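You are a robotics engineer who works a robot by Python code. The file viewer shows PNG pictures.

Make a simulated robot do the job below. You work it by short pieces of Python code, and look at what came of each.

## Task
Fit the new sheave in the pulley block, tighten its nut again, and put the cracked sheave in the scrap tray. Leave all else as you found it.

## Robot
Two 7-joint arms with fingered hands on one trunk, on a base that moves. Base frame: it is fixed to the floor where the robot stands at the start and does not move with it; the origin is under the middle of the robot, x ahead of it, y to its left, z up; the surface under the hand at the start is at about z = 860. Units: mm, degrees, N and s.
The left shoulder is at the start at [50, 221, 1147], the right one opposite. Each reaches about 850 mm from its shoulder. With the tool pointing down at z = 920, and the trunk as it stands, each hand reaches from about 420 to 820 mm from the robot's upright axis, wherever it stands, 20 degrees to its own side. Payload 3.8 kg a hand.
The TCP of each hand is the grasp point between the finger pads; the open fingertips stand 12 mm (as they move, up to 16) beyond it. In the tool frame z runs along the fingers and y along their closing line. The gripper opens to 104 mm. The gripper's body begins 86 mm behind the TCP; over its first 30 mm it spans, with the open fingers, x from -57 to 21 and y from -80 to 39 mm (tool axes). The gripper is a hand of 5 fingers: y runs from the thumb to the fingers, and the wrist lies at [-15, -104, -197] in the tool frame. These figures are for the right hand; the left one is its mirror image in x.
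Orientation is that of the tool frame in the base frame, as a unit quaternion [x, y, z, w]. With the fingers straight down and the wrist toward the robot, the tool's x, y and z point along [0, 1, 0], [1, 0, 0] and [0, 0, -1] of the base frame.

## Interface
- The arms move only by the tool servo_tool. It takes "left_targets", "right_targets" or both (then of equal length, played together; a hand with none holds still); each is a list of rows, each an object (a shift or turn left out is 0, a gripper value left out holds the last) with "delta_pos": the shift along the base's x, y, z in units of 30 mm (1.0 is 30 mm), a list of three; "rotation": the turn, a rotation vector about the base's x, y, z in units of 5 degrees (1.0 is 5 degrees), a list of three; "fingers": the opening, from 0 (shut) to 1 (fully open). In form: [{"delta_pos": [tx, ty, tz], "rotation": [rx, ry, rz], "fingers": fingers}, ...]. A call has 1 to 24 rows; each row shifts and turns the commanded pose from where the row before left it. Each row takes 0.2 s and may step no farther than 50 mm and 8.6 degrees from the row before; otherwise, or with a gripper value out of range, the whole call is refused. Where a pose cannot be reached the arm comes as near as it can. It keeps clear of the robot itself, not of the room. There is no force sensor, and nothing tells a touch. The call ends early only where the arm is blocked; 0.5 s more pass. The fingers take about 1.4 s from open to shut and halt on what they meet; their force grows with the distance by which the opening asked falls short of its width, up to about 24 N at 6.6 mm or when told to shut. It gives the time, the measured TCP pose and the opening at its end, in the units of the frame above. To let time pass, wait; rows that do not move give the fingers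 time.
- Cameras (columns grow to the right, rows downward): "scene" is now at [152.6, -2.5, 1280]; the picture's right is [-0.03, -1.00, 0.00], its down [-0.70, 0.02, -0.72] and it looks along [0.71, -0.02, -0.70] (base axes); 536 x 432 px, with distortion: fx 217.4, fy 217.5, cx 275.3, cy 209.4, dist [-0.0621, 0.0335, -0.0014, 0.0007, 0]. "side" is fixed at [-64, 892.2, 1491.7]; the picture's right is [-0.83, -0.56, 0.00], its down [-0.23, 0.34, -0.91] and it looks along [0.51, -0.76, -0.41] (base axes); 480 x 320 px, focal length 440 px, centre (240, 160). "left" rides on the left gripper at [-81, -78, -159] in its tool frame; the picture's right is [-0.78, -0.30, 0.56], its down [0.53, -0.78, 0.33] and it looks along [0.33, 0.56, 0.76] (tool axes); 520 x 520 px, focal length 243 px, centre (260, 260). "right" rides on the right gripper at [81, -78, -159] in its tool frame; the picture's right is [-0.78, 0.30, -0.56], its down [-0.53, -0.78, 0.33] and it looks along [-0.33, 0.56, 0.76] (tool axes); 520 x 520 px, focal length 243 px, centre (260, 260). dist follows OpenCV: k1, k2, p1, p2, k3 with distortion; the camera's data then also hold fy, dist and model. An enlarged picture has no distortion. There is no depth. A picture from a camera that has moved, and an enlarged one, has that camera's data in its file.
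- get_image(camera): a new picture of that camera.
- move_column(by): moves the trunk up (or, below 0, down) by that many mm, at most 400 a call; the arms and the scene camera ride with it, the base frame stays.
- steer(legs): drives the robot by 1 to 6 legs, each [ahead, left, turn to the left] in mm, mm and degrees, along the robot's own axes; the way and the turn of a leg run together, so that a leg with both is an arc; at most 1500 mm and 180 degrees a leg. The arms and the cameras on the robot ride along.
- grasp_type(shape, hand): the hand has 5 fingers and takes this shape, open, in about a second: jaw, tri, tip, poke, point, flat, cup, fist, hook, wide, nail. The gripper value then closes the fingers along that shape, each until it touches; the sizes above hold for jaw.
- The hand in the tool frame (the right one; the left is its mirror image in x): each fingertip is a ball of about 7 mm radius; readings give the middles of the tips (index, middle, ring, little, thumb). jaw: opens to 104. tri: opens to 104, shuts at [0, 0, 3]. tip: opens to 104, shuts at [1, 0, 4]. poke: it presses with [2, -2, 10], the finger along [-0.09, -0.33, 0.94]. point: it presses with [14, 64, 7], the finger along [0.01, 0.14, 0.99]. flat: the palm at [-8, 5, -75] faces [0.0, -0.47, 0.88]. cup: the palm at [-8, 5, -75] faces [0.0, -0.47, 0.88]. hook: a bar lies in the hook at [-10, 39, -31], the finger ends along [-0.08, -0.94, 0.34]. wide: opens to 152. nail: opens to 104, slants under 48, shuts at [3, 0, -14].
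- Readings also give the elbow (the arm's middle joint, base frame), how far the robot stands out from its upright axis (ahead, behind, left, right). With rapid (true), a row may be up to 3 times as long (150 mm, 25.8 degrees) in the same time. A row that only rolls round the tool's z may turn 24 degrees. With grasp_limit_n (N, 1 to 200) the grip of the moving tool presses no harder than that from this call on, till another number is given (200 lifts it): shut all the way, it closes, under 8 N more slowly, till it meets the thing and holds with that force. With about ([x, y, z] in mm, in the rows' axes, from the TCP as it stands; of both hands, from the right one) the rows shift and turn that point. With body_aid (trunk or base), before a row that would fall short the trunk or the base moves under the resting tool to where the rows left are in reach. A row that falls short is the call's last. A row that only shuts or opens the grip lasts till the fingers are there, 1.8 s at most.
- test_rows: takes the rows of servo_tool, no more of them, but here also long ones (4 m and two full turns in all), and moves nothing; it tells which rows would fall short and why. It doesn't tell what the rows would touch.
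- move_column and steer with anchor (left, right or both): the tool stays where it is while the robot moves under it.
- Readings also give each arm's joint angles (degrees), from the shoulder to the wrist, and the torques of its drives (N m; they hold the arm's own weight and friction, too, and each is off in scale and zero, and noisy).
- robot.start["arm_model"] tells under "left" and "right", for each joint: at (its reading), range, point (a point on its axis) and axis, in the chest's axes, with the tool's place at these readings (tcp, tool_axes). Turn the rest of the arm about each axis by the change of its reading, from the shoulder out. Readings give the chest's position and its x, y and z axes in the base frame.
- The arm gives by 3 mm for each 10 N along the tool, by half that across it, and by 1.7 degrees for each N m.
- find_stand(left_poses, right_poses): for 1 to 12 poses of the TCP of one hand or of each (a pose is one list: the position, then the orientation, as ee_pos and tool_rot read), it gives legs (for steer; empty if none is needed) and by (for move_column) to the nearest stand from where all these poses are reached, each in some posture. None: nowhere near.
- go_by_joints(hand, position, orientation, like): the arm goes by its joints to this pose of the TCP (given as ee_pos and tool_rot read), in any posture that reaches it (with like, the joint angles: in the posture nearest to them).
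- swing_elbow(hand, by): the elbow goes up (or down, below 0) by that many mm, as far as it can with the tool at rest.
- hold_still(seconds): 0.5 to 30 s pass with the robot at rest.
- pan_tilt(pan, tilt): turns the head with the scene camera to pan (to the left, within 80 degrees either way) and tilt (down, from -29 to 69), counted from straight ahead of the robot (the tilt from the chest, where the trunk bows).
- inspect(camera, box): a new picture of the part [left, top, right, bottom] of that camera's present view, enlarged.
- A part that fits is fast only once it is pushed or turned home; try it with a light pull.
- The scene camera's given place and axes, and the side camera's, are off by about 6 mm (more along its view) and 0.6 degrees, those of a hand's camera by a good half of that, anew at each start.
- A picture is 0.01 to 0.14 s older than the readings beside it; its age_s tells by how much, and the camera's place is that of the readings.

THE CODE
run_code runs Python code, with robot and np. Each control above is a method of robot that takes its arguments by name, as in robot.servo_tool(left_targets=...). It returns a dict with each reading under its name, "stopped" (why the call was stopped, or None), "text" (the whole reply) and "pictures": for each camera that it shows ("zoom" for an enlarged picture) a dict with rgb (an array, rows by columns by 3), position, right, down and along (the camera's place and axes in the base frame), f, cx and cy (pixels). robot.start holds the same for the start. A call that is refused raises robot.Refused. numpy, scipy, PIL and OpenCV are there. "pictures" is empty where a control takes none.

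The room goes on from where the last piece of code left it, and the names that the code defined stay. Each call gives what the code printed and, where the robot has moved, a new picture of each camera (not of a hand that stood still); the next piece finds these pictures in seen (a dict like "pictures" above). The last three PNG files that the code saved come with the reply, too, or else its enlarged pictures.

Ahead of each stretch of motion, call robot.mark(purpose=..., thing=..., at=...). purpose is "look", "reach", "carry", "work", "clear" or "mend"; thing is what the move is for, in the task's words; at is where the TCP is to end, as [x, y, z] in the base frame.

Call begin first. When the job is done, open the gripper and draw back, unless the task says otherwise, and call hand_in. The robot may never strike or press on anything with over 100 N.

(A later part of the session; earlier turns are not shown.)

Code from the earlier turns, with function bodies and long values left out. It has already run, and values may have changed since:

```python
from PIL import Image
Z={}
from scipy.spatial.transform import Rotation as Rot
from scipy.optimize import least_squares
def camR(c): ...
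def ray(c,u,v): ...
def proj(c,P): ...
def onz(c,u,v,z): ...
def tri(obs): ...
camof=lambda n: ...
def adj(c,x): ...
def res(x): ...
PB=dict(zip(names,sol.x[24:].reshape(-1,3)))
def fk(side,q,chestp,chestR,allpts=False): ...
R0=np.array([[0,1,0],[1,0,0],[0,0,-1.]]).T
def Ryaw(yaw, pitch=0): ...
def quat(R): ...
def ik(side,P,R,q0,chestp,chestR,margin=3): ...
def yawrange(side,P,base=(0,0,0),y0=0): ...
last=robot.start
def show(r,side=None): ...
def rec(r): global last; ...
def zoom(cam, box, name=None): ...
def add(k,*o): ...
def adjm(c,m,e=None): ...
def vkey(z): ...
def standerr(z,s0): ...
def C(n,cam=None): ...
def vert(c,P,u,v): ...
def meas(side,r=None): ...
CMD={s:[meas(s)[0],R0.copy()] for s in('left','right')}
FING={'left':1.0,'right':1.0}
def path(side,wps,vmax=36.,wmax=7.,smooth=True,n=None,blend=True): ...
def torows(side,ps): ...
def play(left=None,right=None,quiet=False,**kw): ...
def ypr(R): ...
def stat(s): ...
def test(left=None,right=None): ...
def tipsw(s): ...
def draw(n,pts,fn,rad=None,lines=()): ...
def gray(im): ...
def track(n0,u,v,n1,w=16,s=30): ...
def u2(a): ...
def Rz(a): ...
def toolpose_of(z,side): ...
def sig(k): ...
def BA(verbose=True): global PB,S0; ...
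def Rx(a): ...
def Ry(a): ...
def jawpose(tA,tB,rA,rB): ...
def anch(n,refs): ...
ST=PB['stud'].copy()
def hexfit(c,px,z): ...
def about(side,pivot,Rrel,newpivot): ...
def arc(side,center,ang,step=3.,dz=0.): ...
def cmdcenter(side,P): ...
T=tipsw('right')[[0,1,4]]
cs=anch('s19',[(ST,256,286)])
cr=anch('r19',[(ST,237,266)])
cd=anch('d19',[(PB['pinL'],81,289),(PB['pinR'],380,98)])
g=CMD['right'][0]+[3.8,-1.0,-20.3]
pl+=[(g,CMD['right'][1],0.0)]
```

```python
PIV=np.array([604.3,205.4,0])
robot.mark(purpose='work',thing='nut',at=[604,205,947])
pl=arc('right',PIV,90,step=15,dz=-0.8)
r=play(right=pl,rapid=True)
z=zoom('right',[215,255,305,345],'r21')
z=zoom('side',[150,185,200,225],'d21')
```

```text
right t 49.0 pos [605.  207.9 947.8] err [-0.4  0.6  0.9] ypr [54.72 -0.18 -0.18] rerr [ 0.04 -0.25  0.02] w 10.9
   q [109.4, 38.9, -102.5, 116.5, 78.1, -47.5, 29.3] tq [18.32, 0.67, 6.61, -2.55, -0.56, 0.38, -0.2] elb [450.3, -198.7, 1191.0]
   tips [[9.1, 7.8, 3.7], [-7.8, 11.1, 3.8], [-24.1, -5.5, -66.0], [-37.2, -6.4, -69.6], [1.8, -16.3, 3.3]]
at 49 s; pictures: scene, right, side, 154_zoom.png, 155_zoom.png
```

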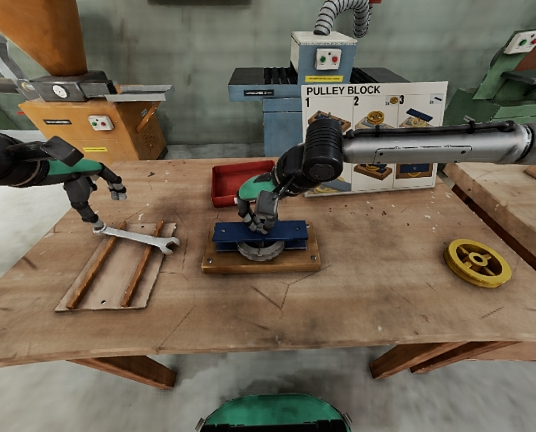

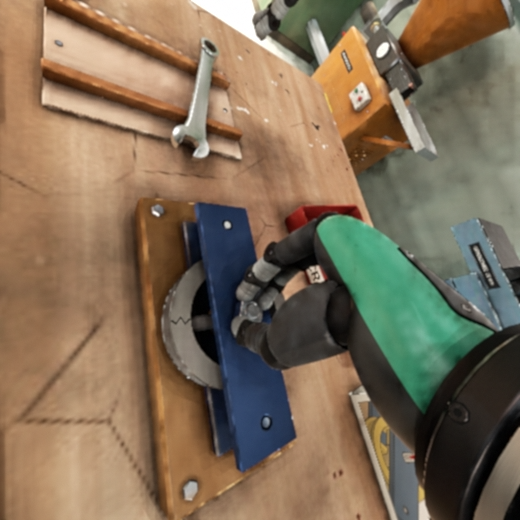

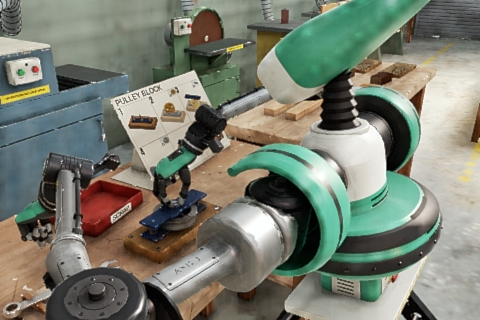

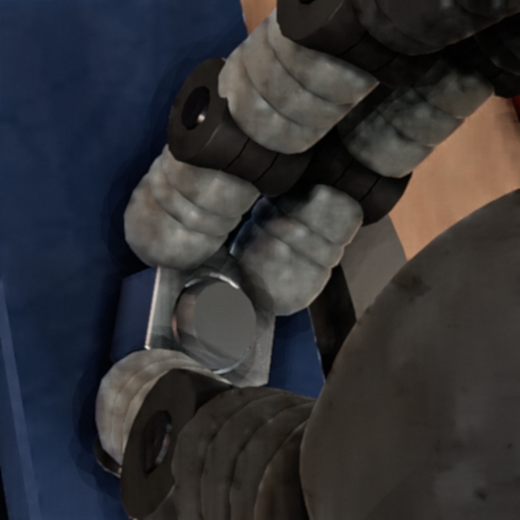

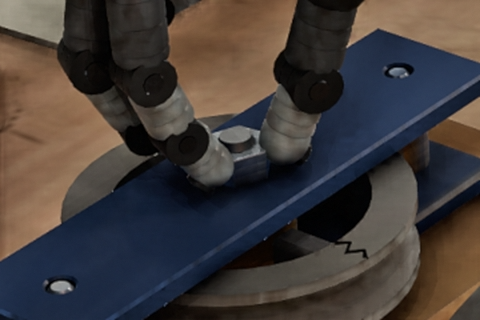

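```python
cr=anch('r21',[(ST,222,318)]); cd=anch('d21',[(ST,236,135)])
T=tipsw('right')[[0,1,4]]
print('index',tri([(cr,172,222),(cd,211,166)]),T[0])
print('thumb',tri([(cr,152,405),(cd,284,141)]),T[2])
z=zoom('side',[165,193,187,213],'d21b')
z=zoom('scene',[243,210,279,240],'s21')
draw('d21b',list(T)+[ST],'a.png',7);draw('s21',list(T)+[ST],'b.png',7)
z=zoom('right',[135,190,305,510],'r21_all')
Image.fromarray(z['rgb']).save('c.png')
```

```text
index (array([600.12, 219.4 , 945.17]), [0.2, 0.2]) [602.09 219.53 944.1 ]
thumb (array([591.2 , 196.23, 945.9 ]), [0.0, 0.0]) [594.13 195.63 944.44]
at 49 s; pictures: a.png, b.png, c.png
```

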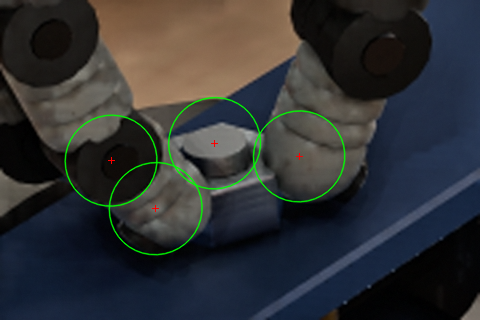

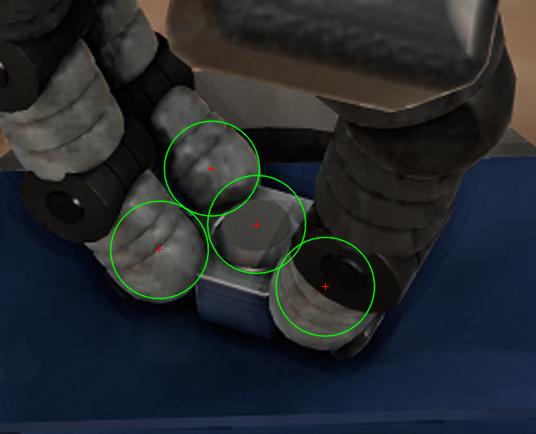

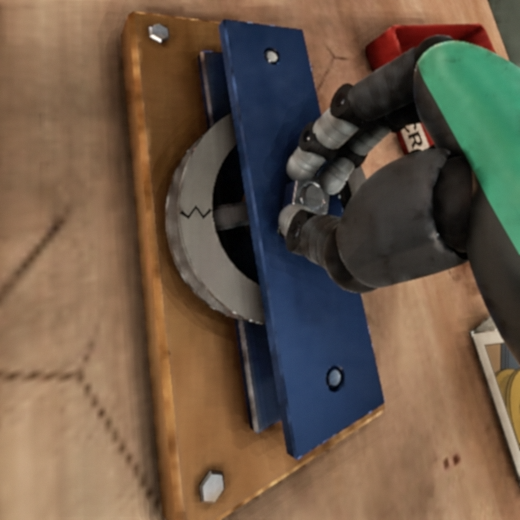

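```python
pl=arc('right',PIV+[0.3,0,0],150,step=18.75,dz=-1.0)
p,R,_=pl[-1]
pl+=[(p,R,0.30)]
r=play(right=pl,rapid=True)
z=zoom('right',[210,260,300,350],'r22')
z=zoom('side',[160,188,192,216],'d22')
z=zoom('scene',[238,205,284,245],'s22')
```

```text
right t 52.0 pos [602.7 205.1 945.8] err [-0.26  0.95 -0.1 ] ypr [-155.25    0.29   -0.19] rerr [ 0.29 -0.19  0.05] w 30.8
   q [102.2, -0.3, -98.3, 59.4, 120.0, -115.0, -141.6] tq [21.33, 0.58, 4.33, -0.7, 0.3, -0.35, -0.04] elb [497.8, -4.9, 1167.5]
   tips [[8.8, 22.8, 4.2], [-7.6, 22.8, 4.1], [-25.6, -6.7, -56.9], [-37.2, -7.8, -63.7], [0.0, -24.5, 3.3]]
at 52 s; pictures: scene, right, side, 161_zoom.png, 162_zoom.png, 163_zoom.png
```

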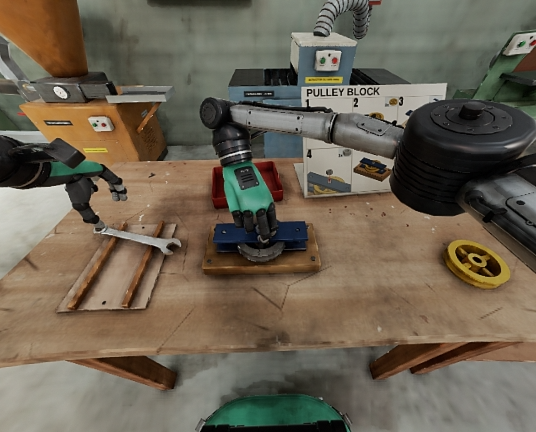

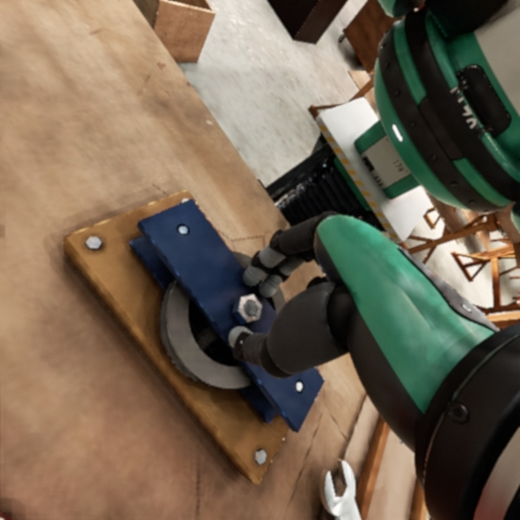

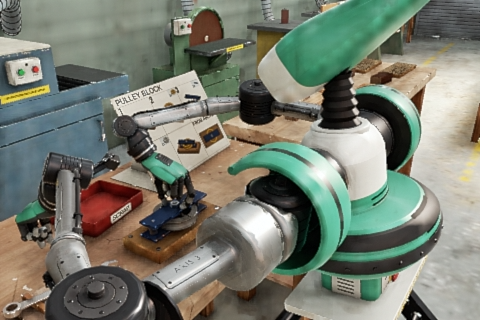

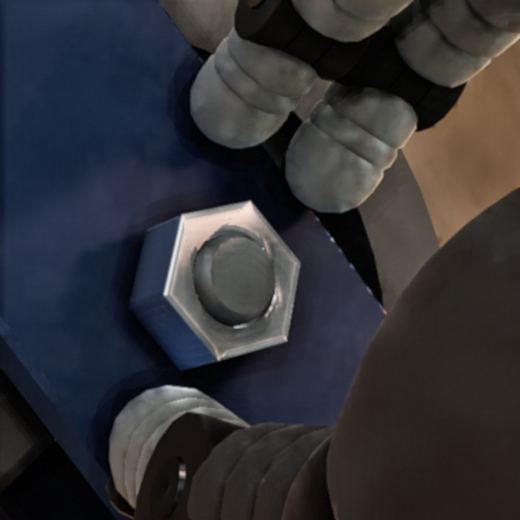

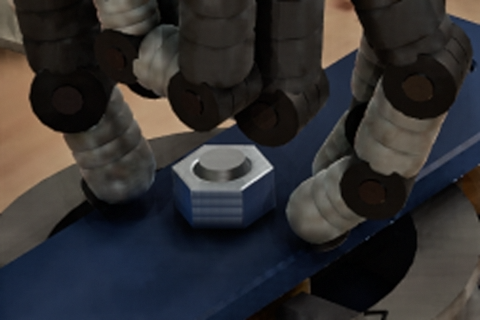

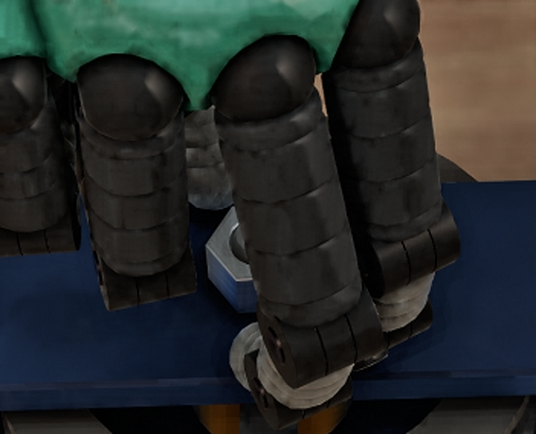

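```python
def nutheight(n,stud,corners):
    c=anch(n,[(ST,*stud)]); m=np.mean(corners,0); return vert(c,ST,*m)[2]
print('start',nutheight('d_nut',(229,108),[(163,146),(179,109),(247,93),(301,114),(286,152),(218,166)]),nutheight('s_nut',(227,181),[(168,217),(184,178),(247,160),(296,178),(281,219),(218,237)]),nutheight('l_nut',(236,236),[(166,268),(219,180),(308,163),(344,236),(290,326),(200,342)]))
print('55deg',nutheight('s18_nut',(256,233),[(266,191),(328,222),(320,281),(250,306),(189,273),(197,216)]))
c22=[(182,215),(250,201),(300,265),(287,341),(218,360),(164,293)]
print('now',nutheight('d22',(222,159),[(172,167),(198,146),(252,146),(274,169),(243,191),(191,190)]),nutheight('r22',(243,276),c22))
cr=anch('r22',[(ST,243,276)]); print(hexfit(cr,c22,946.8))
add('stud',('r22',243,276),('d22',222,159),('r20',219,326),('r21',222,318))
Z['r22_full']=dict(seen['right'],cam='right')
add('pinR',('r22_full',182.5,229.5),('r21_all',335,378));add('pinL',('r22_full',299,386),('r21_all',272,57))
add('bFL',('r21_all',159,34));add('bFR',('r21_all',212,486));add('bBR',('r22_full',94,243));add('bBL',('r22_full',261,457))
BA()
for k in('stud','pinL','pinR','pFL','tFL','newhub'): print(k,PB[k])
```

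```text
start 944.7764072966288 945.1070500019243 944.8820792452548
55deg 945.3800260428707
now 946.4467782242767 946.3451888182973
(array([602.55, 205.26, 946.8 ]), np.float64(11.05126149278152), np.float64(-26.681003487791603))
cost 64.0801510520042 249 S0 [-0.06  0.14] 0.008766679204287517
scene [ 1.    0.77 -5.64] [0.08 0.04 0.24]
left [-1.17 -0.84  1.16] [-0.07 -0.09 -0.18]
side [-2.02  1.85 -1.31] [-0.11 -0.39 -0.09]
right [ 3.64 -0.3   6.67] [ 0.07  0.1  -0.07]
left [ 337.4  112.6 1249. ] [ 0.19  0.38 -0.18] [ 0.02 -0.03  0.03]
left [ 497.   253.3 1107.7] [0.81 0.58 0.4 ] [ 0.07 -0.04 -0.04]
left [ 497.7  301.5 1248. ] [-0.81 -0.96  0.24] [-0.08  0.07  0.07]
left [ 521.3  168.7 1103.3] [-0.41 -0.23 -0.27] [-0.01  0.02 -0.  ]
left [ 539.   271.  1106.3] [-0.04  0.35 -0.16] [0.02 0.   0.01]
left [ 550.4  284.9 1112.3] [ 0.11  0.11 -0.02] [ 0.01 -0.    0.  ]
left [ 554.   454.5 1081.7] [ 0.46 -0.38  0.01] [-0.02 -0.02 -0.01]
right [ 370.5 -100.4 1212.6] [-0.02 -0.18  0.2 ] [-0.03  0.01 -0.03]
right [ 491.1  189.4 1106.7] [-0.06  0.39 -0.12] [ 0.04  0.   -0.01]
right [ 529.6   87.3 1211.7] [-0.35  0.09 -0.23] [0.02 0.05 0.02]
right [ 585.1  318.2 1125.3] [-0.89 -0.56 -0.29] [-0.05  0.03  0.01]
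right [ 589.4  315.9 1106.6] [ 1.27 -0.05  0.11] [-0.01 -0.04  0.03]
right [ 707.7  163.3 1104.7] [-0.02  0.28  0.35] [-0.01  0.01 -0.01]
scene [ 152.6   -2.5 1280. ] [-0.17 -0.19  0.06] [ 0.03  0.02 -0.01]
scene [ 308.5  184.1 1283. ] [ 0.13  0.03 -0.06] [-0.01 -0.01  0.02]
scene [ 308.8  184.1 1283.2] [0.11 0.14 0.11] [ 0.01 -0.02  0.01]
scene [ 309.4  183.9 1280.9] [-0.04  0.08 -0.07] [-0.    0.   -0.01]
scene [ 310.2  184.  1279.3] [ 0.11 -0.09  0.09] [-0.01 -0.02 -0.01]
scene [ 310.9  183.9 1278.8] [-0.18  0.03 -0.16] [0.   0.03 0.  ]
scene [ 311.1  185.1 1279.8] [-0.07 -0.05  0.08] [-0.01 -0.01 -0.02]
side [ -64.   892.2 1491.7] [ 0.05  0.11 -0.07] [0.01 0.   0.03]
sd stud [0.44 0.44 1.88]
  big stud d5_nut [-0.16 -2.16]
stud [604.14 204.97 948.23]
pinL [603.52 283.02 934.81]
pinR [604.64 126.74 934.97]
pFL [578.5  302.14 934.42]
tFL [545.38 327.82 862.11]
newhub [ 546.11 -266.57  886.9 ]
at 52 s; pictures: none, as the robot has not moved
```

```python
ST=PB['stud'].copy(); PLZ=934.6
PIV=np.array([604.4,205.0,0])
def ramp(side,center,ang,dz=0.,step=24.):
    n=int(np.ceil(abs(ang)/step+0.8)); w=np.ones(n); w[0]=w[-1]=0.6; u=np.cumsum(w)/w.sum()
    p,R=CMD[side]; c=np.array(center,float); c[2]=0
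    return [(c+Rz(ang*t)@(p-c)+[0,0,dz*t],Rz(ang*t)@R,FING[side]) for t in u]
def stroke(ang,dz,back=None,dzback=0.,opening=0.28,force=12,release=True):
    back=-ang if back is None else back
    robot.mark(purpose='reach',thing='nut',at=(CMD['right'][0]+[0,0,dzback]).tolist())
    pl=ramp('right',PIV,back,dzback); pl+=[(pl[-1][0],pl[-1][1],0.0)]
    r=play(right=pl,rapid=True,grasp_limit_n=force,quiet=True); p,R=meas('right')
    print('grip',p,p-CMD['right'][0],ypr(R)[0].round(1),'w',last['right_width'],[last['right_fingertips'][i] for i in(0,1,4)])
    if r['stopped']: return r
    robot.mark(purpose='work',thing='nut',at=(CMD['right'][0]+[0,0,dz]).tolist())
    pl=ramp('right',PIV,ang,dz)
    r=play(right=pl,rapid=True,quiet=True); p,R=meas('right')
    print('end ',p,p-CMD['right'][0],ypr(R)[0].round(1),'w',last['right_width'],[last['right_fingertips'][i] for i in(0,1,4)],'t',last['time_s'])
    if release and not r['stopped']: r=play(right=[(CMD['right'][0],CMD['right'][1],opening)],quiet=True)
    return r
r=stroke(300,0.3,dzback=-0.3)
z=zoom('right',[210,260,300,350],'r23')
z=zoom('side',[160,188,192,216],'d23')
```

```text
grip [604.9 204.  946.9] [0.49 0.67 1.3 ] -95.3 w 13.1 [[9.3, 11.5, 4.3], [-7.9, 13.0, 4.6], [0.7, -17.7, 3.7]]
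end  [605.  202.6 945.6] [ 2.04 -1.55 -0.3 ] -155.3 w 13.2 [[7.9, 10.0, 2.5], [-8.9, 11.0, 4.2], [1.3, -16.0, 2.0]] t 59.9
at 61 s; pictures: scene, right, side, 168_zoom.png, 169_zoom.png
```

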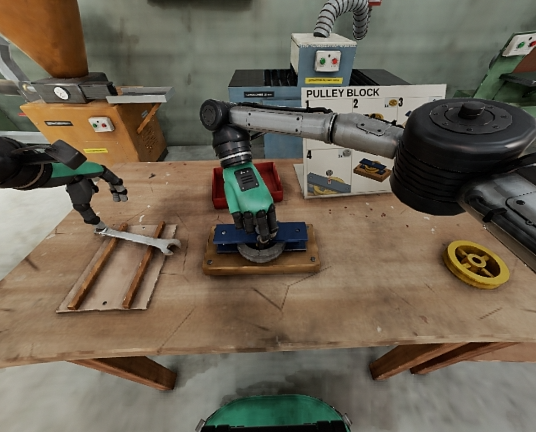

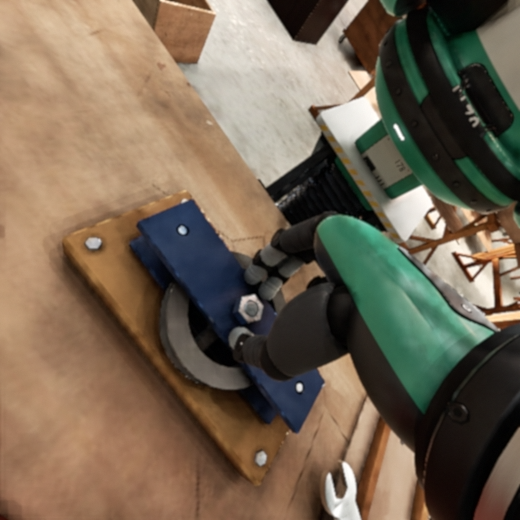

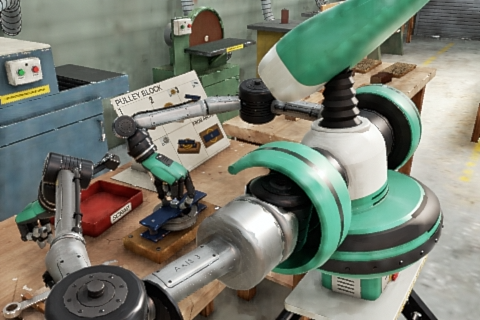

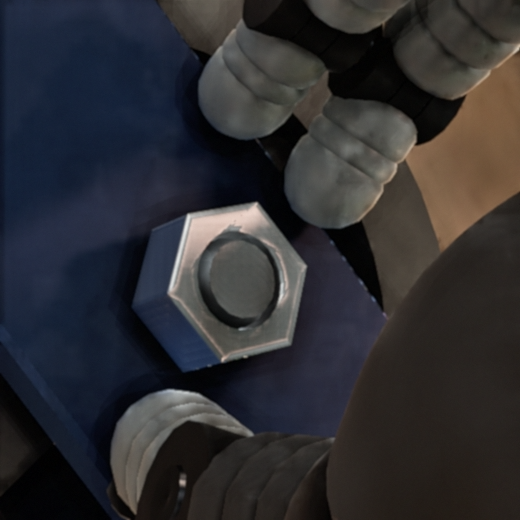

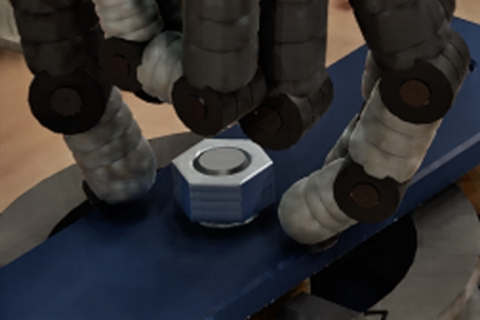

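```python
r=stroke(300,1.45,dzback=0.0)
z=zoom('right',[210,260,300,350],'r24')
z=zoom('side',[160,188,192,216],'d24')
```

```text
grip [604.4 203.6 945.7] [-0.01  0.27 -0.2 ] -95.5 w 14.8 [[9.5, 11.0, 3.5], [-7.4, 12.1, 4.4], [0.1, -18.3, 2.0]]
end  [603.3 203.1 947.3] [ 0.34 -1.05 -0.05] -155.3 w 11.6 [[8.6, 9.2, 3.6], [-9.5, 10.8, 3.0], [0.9, -17.2, 2.7]] t 69.5
at 71 s; pictures: scene, right, side, 174_zoom.png, 175_zoom.png
```

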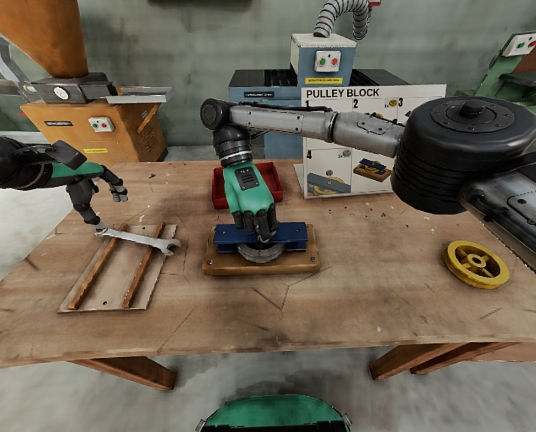

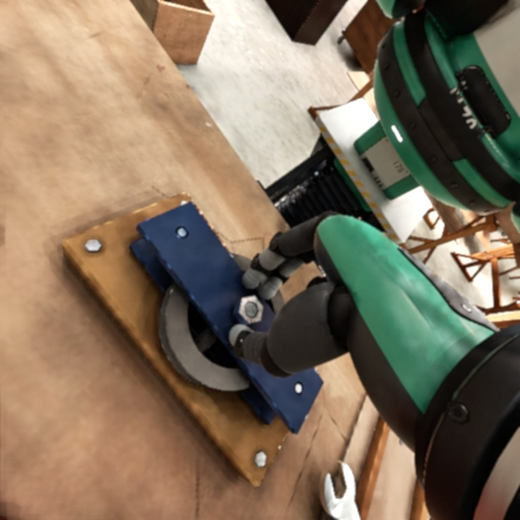

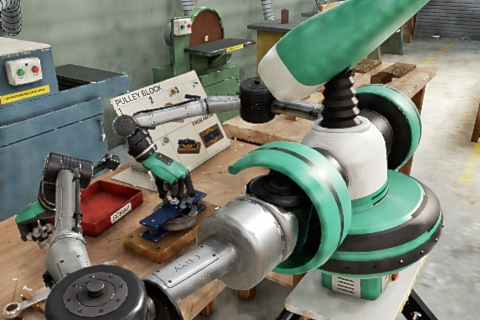

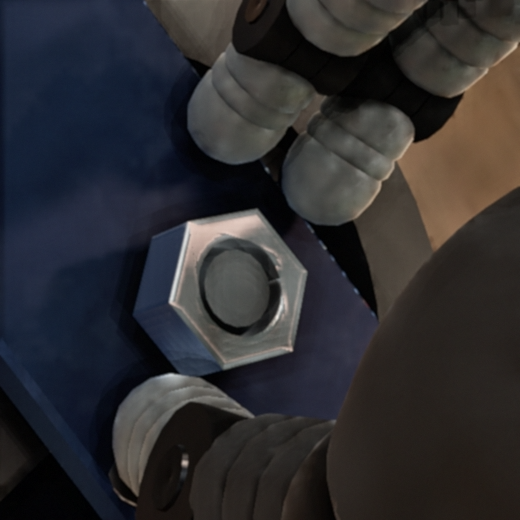

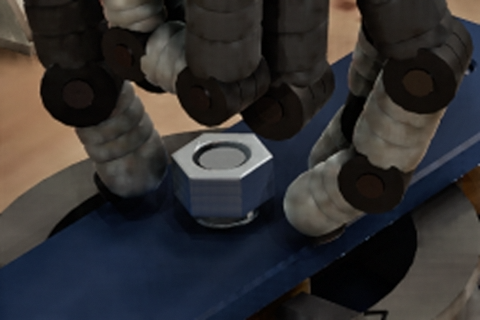

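```python
r=stroke(300,1.6,dzback=0.4,release=False)
z=zoom('right',[210,260,300,350],'r25')
z=zoom('side',[160,188,192,216],'d25')
```

```text
grip [605.8 202.4 947.1] [ 1.39 -0.93 -0.65] -95.3 w 11.4 [[8.5, 9.1, 4.3], [-8.1, 10.1, 3.5], [1.1, -17.9, 3.0]]
end  [603.1 202.7 948.8] [ 0.14 -1.45 -0.55] -155.3 w 11.1 [[9.1, 8.1, 3.8], [-9.6, 8.8, 3.9], [1.3, -17.8, 2.7]] t 79.6
at 80 s; pictures: scene, right, side, 179_zoom.png, 180_zoom.png
```

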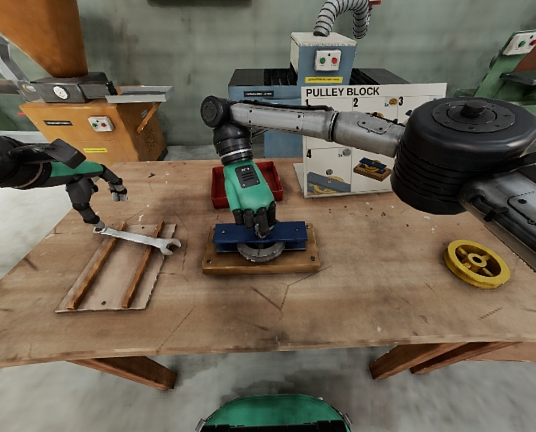

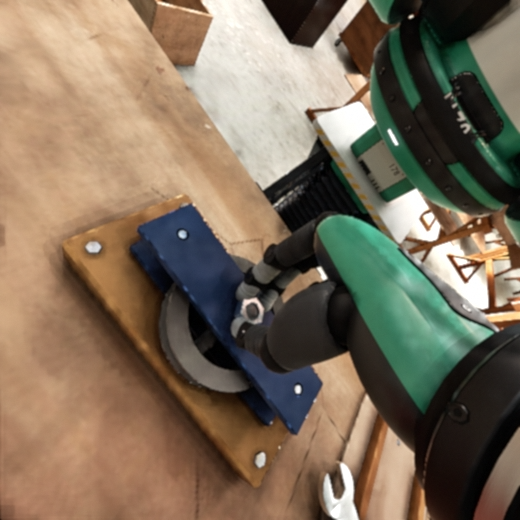

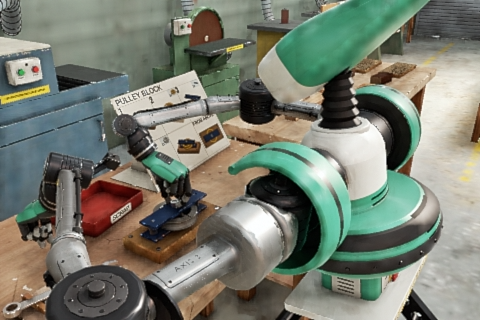

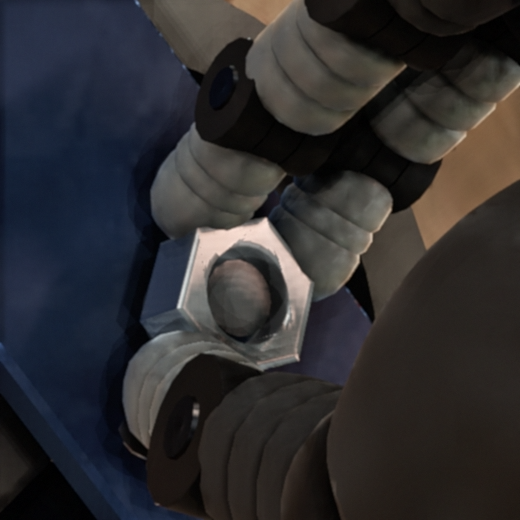

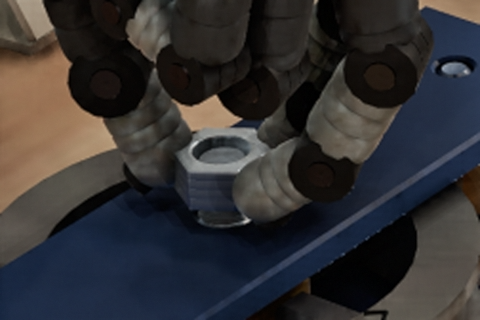

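```python
def reopen(f=0.28): return play(right=[(CMD['right'][0],CMD['right'][1],f)],quiet=True)
reopen()
r=stroke(300,1.8,dzback=0.2,release=False)
z=zoom('right',[210,260,300,350],'r26')
z=zoom('side',[160,188,192,216],'d26')
```

```text
grip [604.8 201.5 950.2] [ 0.39 -1.83  0.65] -95.5 w 13.0 [[8.7, 9.7, 3.8], [-8.7, 11.8, 4.2], [0.6, -16.7, 2.1]]
end  [602.6 203.4 951. ] [-0.36 -0.75 -0.35] -155.7 w 11.5 [[7.3, 9.4, 3.9], [-9.3, 9.7, 3.9], [0.9, -16.6, 3.1]] t 89.5
at 89 s; pictures: scene, side, 185_zoom.png, 186_zoom.png
```

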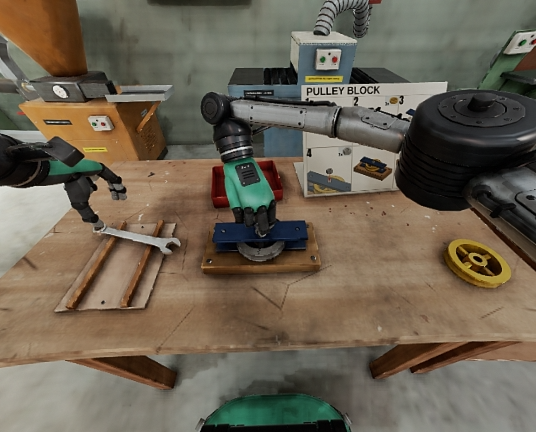

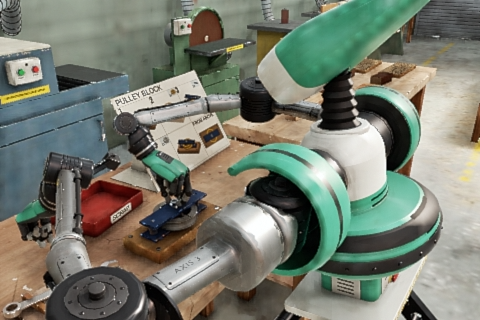

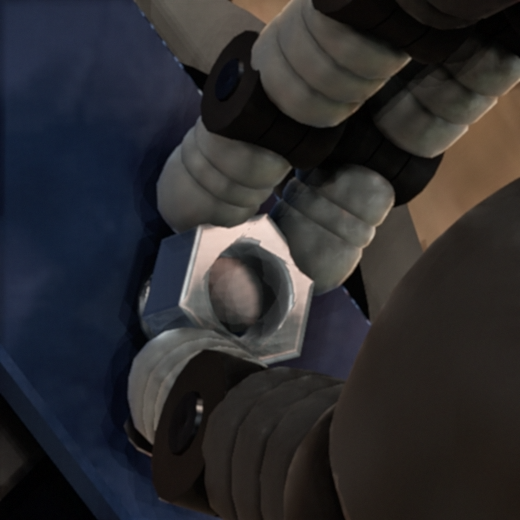

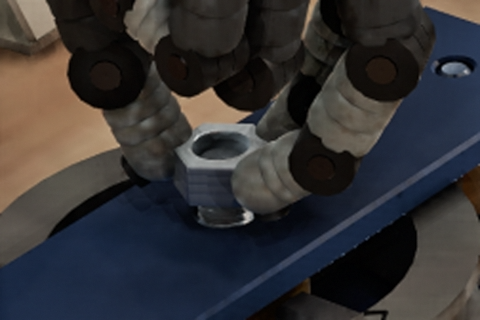

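```python
robot.mark(purpose='work',thing='nut',at=(CMD['right'][0]+[0,0,2.5]).tolist())
r=play(right=path('right',[(CMD['right'][0]+[0,0,2.5],None)]))
z=zoom('right',[210,260,300,350],'r27')
z=zoom('side',[160,188,192,216],'d27')
```

```text
right t 90.0 pos [604.4 203.9 951.3] err [ 1.44 -0.25 -2.55] ypr [-155.51    0.04   -0.57] rerr [ 0.54  0.2  -0.2 ] w 11.5
   q [103.9, 0.2, -99.3, 60.0, 122.2, -114.7, -141.6] tq [22.01, -1.46, 6.4, -0.74, 1.03, 0.16, -0.27] elb [498.4, -5.1, 1173.0]
   tips [[7.3, 9.4, 3.9], [-9.3, 9.7, 3.9], [-24.9, -4.9, -66.4], [-36.9, -4.7, -69.7], [0.2, -16.8, 2.3]]
at 90 s; pictures: scene, side, 189_zoom.png, 190_zoom.png
```

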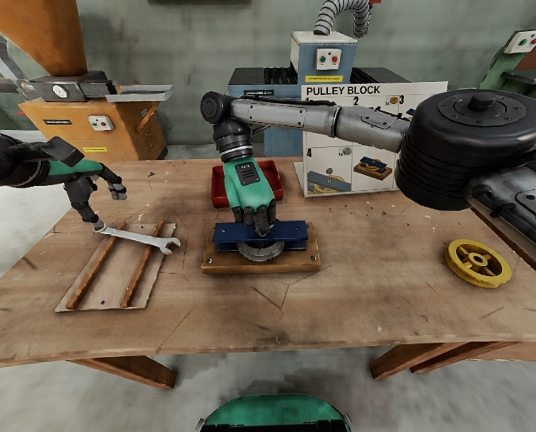

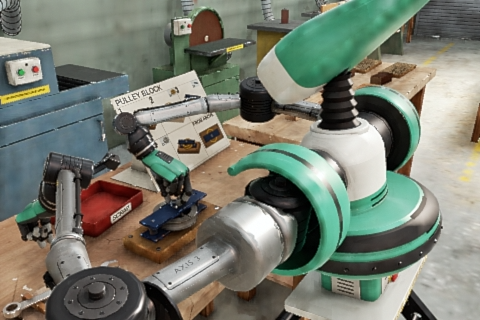

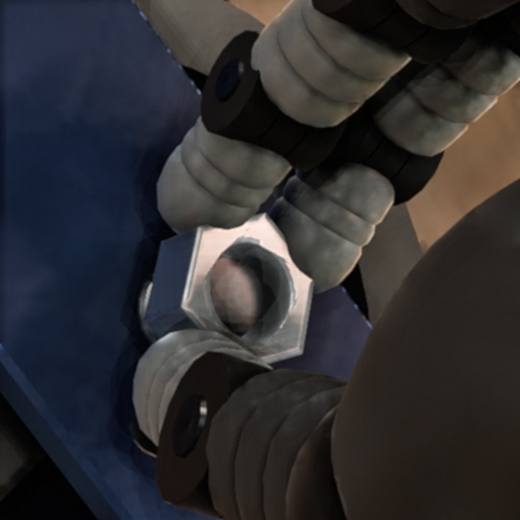

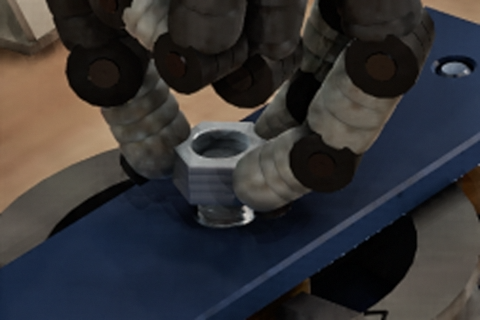

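```python
reopen()
r=stroke(300,3.4,dzback=-2.6,release=False); stat('right')
z=zoom('right',[210,260,300,350],'r28')
z=zoom('side',[160,188,192,216],'d28')
```

```text
grip [603.4 204.3 951.5] [-1.01  0.97  0.25] -95.2 w 14.2 [[7.8, 11.8, 4.1], [-8.0, 12.5, 3.5], [-0.3, -17.8, 3.4]]
end  [603.1 203.6 953.2] [ 0.14 -0.55 -1.45] -155.8 w 13.6 [[8.6, 9.7, 3.1], [-8.5, 11.1, 2.3], [0.8, -15.0, 2.3]] t 99.4
right t 99.4 pos [603.1 203.6 953.2] err [ 0.14 -0.55 -1.45] ypr [-155.76   -0.02   -0.67] rerr [ 0.6   0.3  -0.46] w 13.6
   q [103.7, 0.2, -99.0, 60.0, 122.2, -114.9, -141.5] tq [22.39, -0.92, 5.43, -0.63, 0.85, -0.09, -0.15] elb [498.2, -7.4, 1175.4]
   tips [[8.6, 9.7, 3.1], [-8.5, 11.1, 2.3], [-24.9, -4.0, -66.5], [-35.9, -5.8, -70.9], [0.8, -15.0, 2.3]]
at 99 s; pictures: scene, side, 195_zoom.png, 196_zoom.png
```

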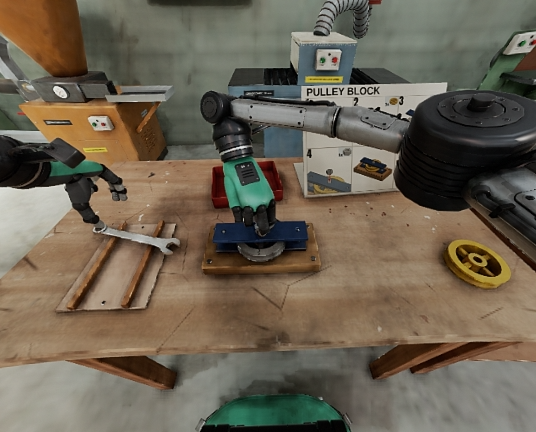

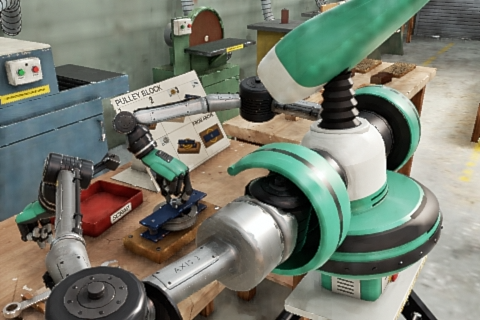

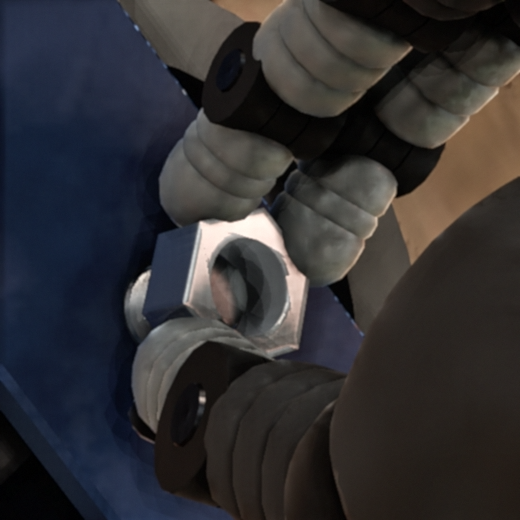

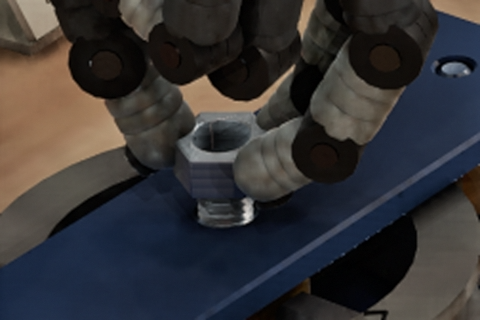

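```python
reopen()
r=stroke(300,3.8,dzback=-1.8,release=False); stat('right')
z=zoom('right',[210,260,300,350],'r29')
z=zoom('side',[160,188,192,216],'d29')
```

```text
grip [602.4 202.6 953.4] [-2.01 -0.73  0.55] -95.3 w 14.3 [[8.3, 12.5, 4.4], [-9.4, 12.0, 3.9], [-1.1, -18.6, 3.0]]
end  [601.3 206.1 958.1] [-1.66  1.95  1.45] -155.3 w 5.3 [[7.7, 5.8, 3.6], [-9.5, 3.7, 2.6], [-0.7, -9.6, 1.9]] t 108.8
right t 108.8 pos [601.3 206.1 958.1] err [-1.66  1.95  1.45] ypr [-155.35   -0.18   -0.7 ] rerr [ 0.56  0.46 -0.05] w 5.3
   q [103.7, -0.3, -99.0, 59.2, 122.3, -115.4, -142.0] tq [20.49, 0.61, 3.36, -1.93, -0.13, -0.64, 0.09] elb [498.8, -2.7, 1177.3]
   tips [[7.7, 5.8, 3.6], [-9.5, 3.7, 2.6], [-25.1, -6.6, -61.5], [-36.2, -7.3, -66.8], [-0.7, -9.6, 1.9]]
at 109 s; pictures: scene, right, side, 201_zoom.png, 202_zoom.png
```

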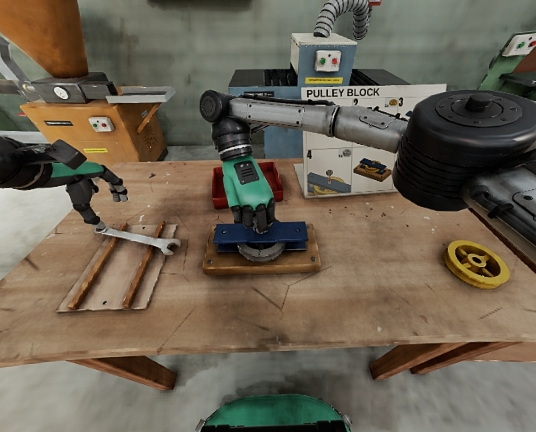

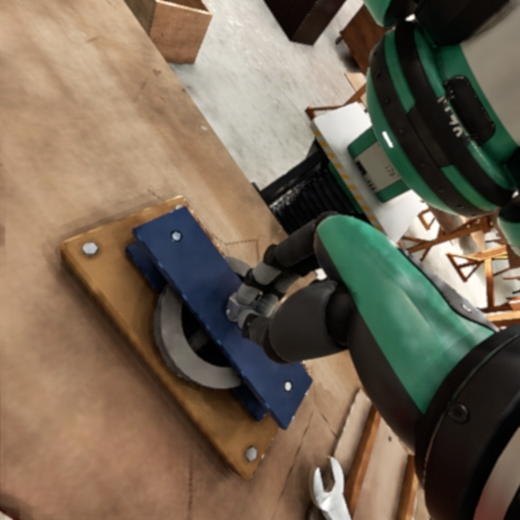

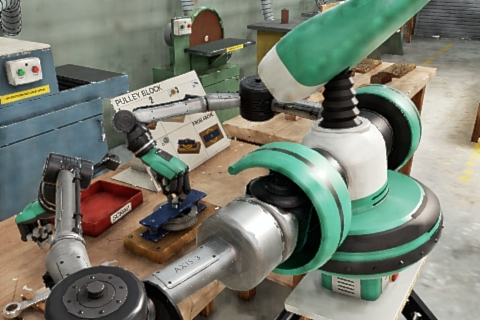

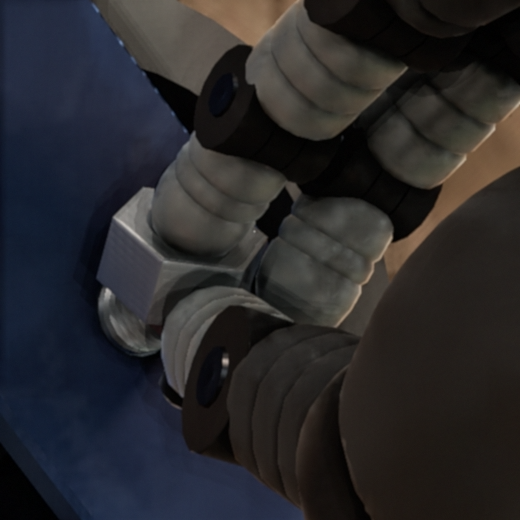

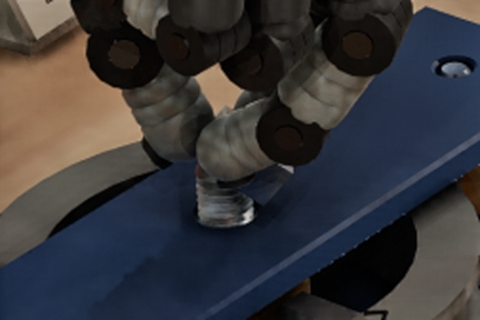

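```python
z=zoom('right',[218,282,268,332],'r29b')
z=zoom('side',[167,194,187,212],'d29b')
z=zoom('scene',[245,212,281,244],'s29')
```

```text
at 109 s; pictures: 204_zoom.png, 205_zoom.png, 206_zoom.png
```

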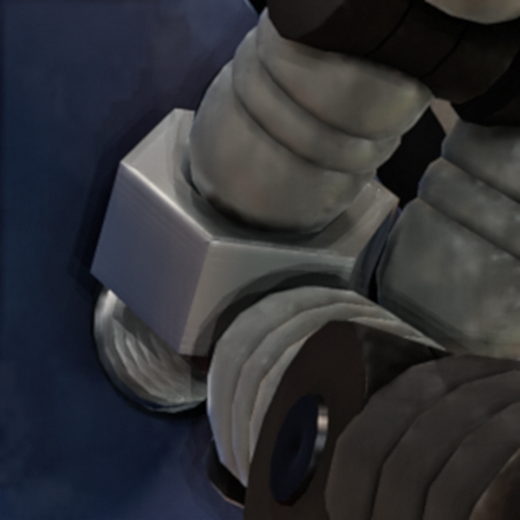

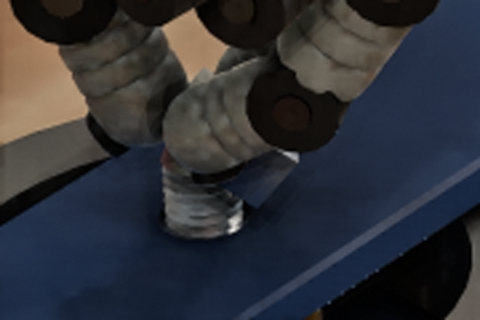

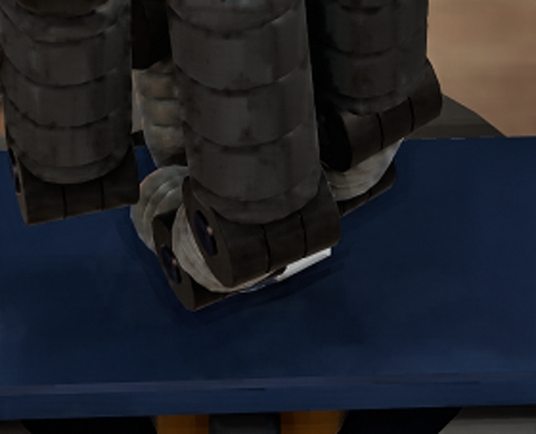

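```python
def hexpts():
    a=np.radians(60*np.arange(6)); top=np.c_[10.97*np.cos(a),10.97*np.sin(a),np.full(6,5.)]
    return np.r_[top,top-[0,0,10]]
HP=hexpts()
def fitpose(ob,x0):
    def f(x):
        R=Rot.from_rotvec(x[3:]).as_matrix(); return np.concatenate([(proj(c,x[:3]+R@P)-[u,v])/c['f']*np.linalg.norm(x[:3]-c['position']) for c,P,u,v in ob])
    s=least_squares(f,x0); return s.x[:3],Rot.from_rotvec(s.x[3:]).as_matrix(),np.sqrt(np.mean(s.fun**2))
cr=C('r29b')
ob=[(cr,HP[0],175,110),(cr,HP[1],120,164),(cr,HP[2],211,242),(cr,HP[3],358,257),(cr,HP[4],398,198),(cr,HP[7],91,272),(cr,HP[8],183,355)]
best=None
for a in range(0,360,60):
    for t in (0,40):
        res_=fitpose(ob,np.r_[600,200,948,Rot.from_euler('ZY',[a,t],degrees=True).as_rotvec()])
        if best is None or res_[2]<best[2]-1e-6: best=res_
pn,Rn,e=best; print(pn,Rn[:,2],e,'tilt',np.degrees(np.arccos(Rn[2,2])))
W=pn+HP@Rn.T; print(W)
T=tipsw('right')[[0,1,4]]; print(T, (T-pn)@Rn)
ln=[W[[0,1,2,3,4,5,0]],W[[6,7,8,9,10,11,6]]]+[W[[i,i+6]] for i in range(6)]
draw('r29b',list(T)+[ST],'a.png',None,ln);draw('d29b',list(T)+[ST],'b.png',None,ln);draw('s29',list(T)+[ST],'c.png',None,ln)
```

```text
[599.44 202.58 947.  ] [-0.39 -0.61  0.69] 0.1472142708674462 tilt 46.02660735074383
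[[595.25 192.12 942.72]
 [604.92 191.88 947.89]
 [607.18 199.31 955.64]
 [599.76 206.98 958.22]
 [590.09 207.21 953.05]
 [587.84 199.78 945.3 ]
 [599.11 198.19 935.78]
 [608.78 197.96 940.95]
 [611.04 205.38 948.7 ]
 [603.63 213.05 951.28]
 [593.96 213.28 946.1 ]
 [591.7  205.86 938.35]]
[[599.21 196.72 954.42]
 [593.95 213.22 955.63]
 [609.72 210.76 956.18]] [[ -1.23   3.25   8.8 ]
 [-12.17  -8.17   1.66]
 [-14.14   7.1   -2.56]]
at 109 s; pictures: a.png, b.png, c.png
```

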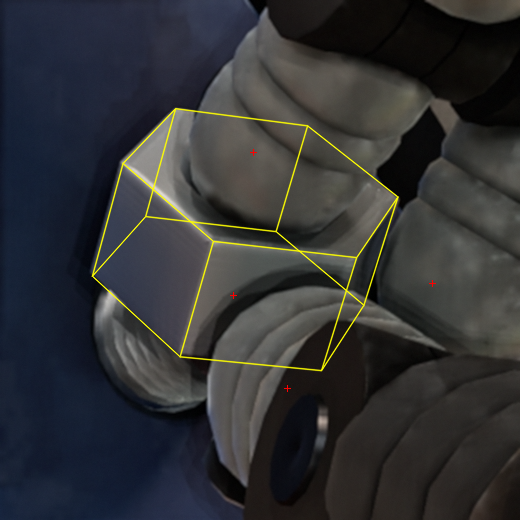

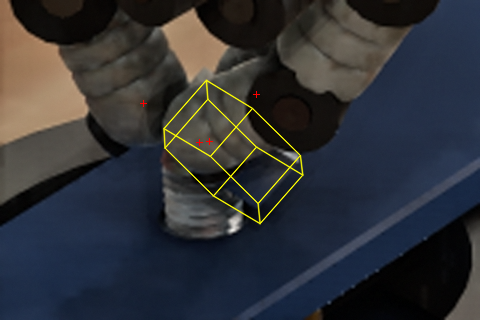

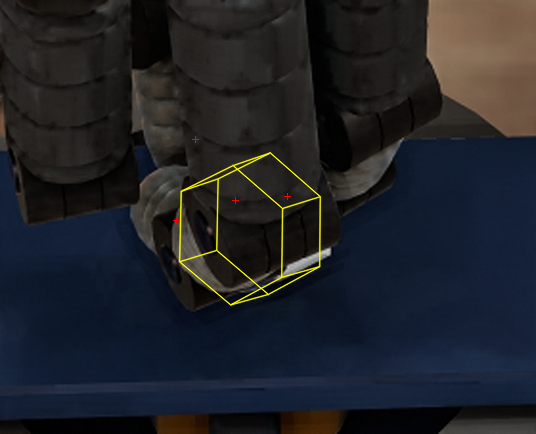

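```python
robot.mark(purpose='mend',thing='nut',at=CMD['right'][0].tolist())
p,R=CMD['right']
r=play(right=[(p,R,0.04),(p,R,0.09),(p,R,0.14),(p,R,0.22),(p,R,0.32)])
z=zoom('right',[200,260,290,350],'r30')
z=zoom('side',[160,188,192,216],'d30')
z=zoom('scene',[243,210,283,246],'s30')
```

```text
right t 111.0 pos [604.3 203.5 957.3] err [ 1.34 -0.65  0.65] ypr [-155.41    0.22    0.13] rerr [-0.03 -0.25 -0.11] w 32.3
   q [103.8, -0.4, -99.2, 59.3, 121.9, -115.3, -141.7] tq [22.31, 0.19, 4.85, -1.71, 0.24, -0.46, -0.02] elb [498.8, -2.7, 1177.3]
   tips [[8.7, 22.4, 4.3], [-8.6, 24.3, 3.9], [-25.0, -6.5, -56.4], [-36.3, -8.3, -62.7], [-0.3, -24.6, 2.5]]
at 111 s; pictures: scene, right, side, 208_zoom.png, 209_zoom.png, 210_zoom.png
```

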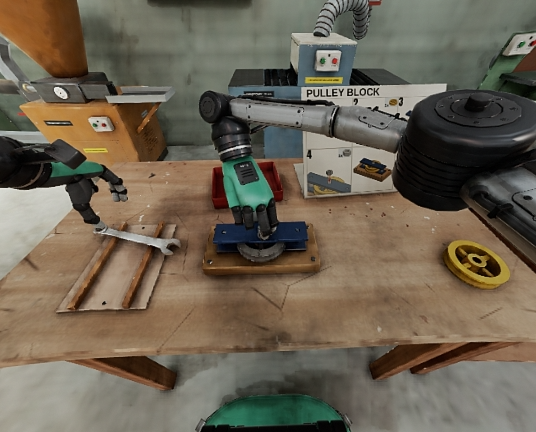

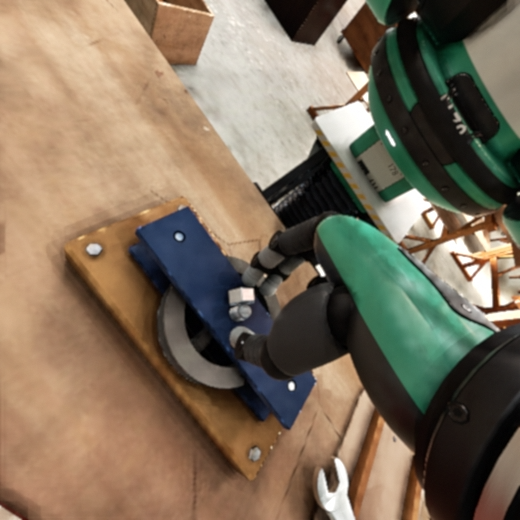

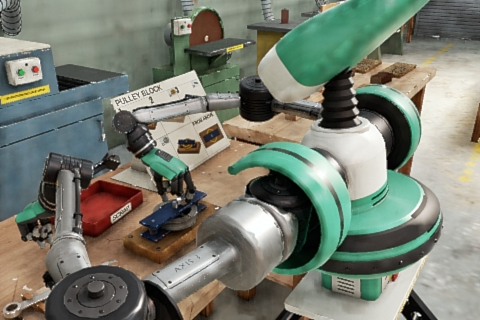

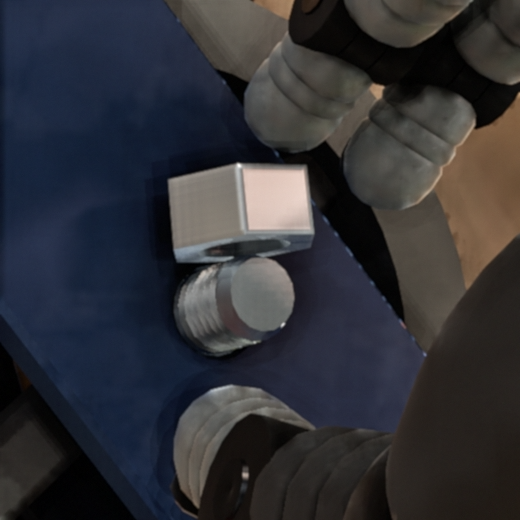

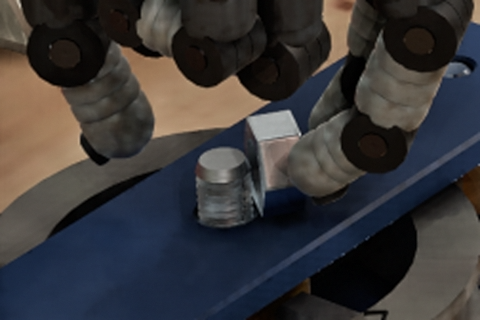

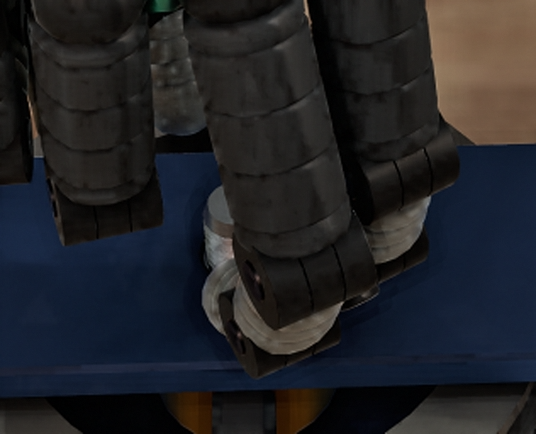

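```python
cr=anch('r30',[(ST,262,293)]); cd=anch('d30',[(ST,222,159)])
zt=PLZ+19
A=np.array([onz(cr,u,v,zt) for u,v in[(241,164),(307,166),(314,232),(245,229)]]); B=np.array([onz(cd,u,v,zt) for u,v in[(246,118),(290,111),(301,136),(258,142)]])
print(A,A.mean(0));print(B,B.mean(0))
for a,b in zip([(241,164),(307,166),(314,232),(245,229)],[(290,111),(301,136),(258,142),(246,118)]): print(tri([(cr,*a),(cd,*b)]))
n=(A[0]+A[1]-A[2]-A[3]); print(np.degrees(np.arctan2(n[1],n[0])), np.degrees(np.arctan2(*(A[1]-A[0]+A[2]-A[3])[1::-1])))
```

```text
[[598.1  188.94 953.6 ]
 [589.55 195.25 953.6 ]
 [595.08 202.67 953.6 ]
 [603.62 195.86 953.6 ]] [596.59 195.68 953.6 ]
[[605.25 195.51 953.6 ]
 [599.4  187.8  953.6 ]
 [590.12 194.78 953.6 ]
 [596.06 201.96 953.6 ]] [597.71 195.01 953.6 ]
(array([598.53, 188.8 , 954.32]), [0.0, 0.0])
(array([589.76, 195.19, 953.9 ]), [0.0, 0.0])
(array([595.43, 202.57, 954.1 ]), [0.0, 0.0])
(array([604.3 , 195.99, 954.27]), [0.4, 0.4])
-127.60269095462395 142.49643436616324
at 111 s; pictures: none, as the robot has not moved
```

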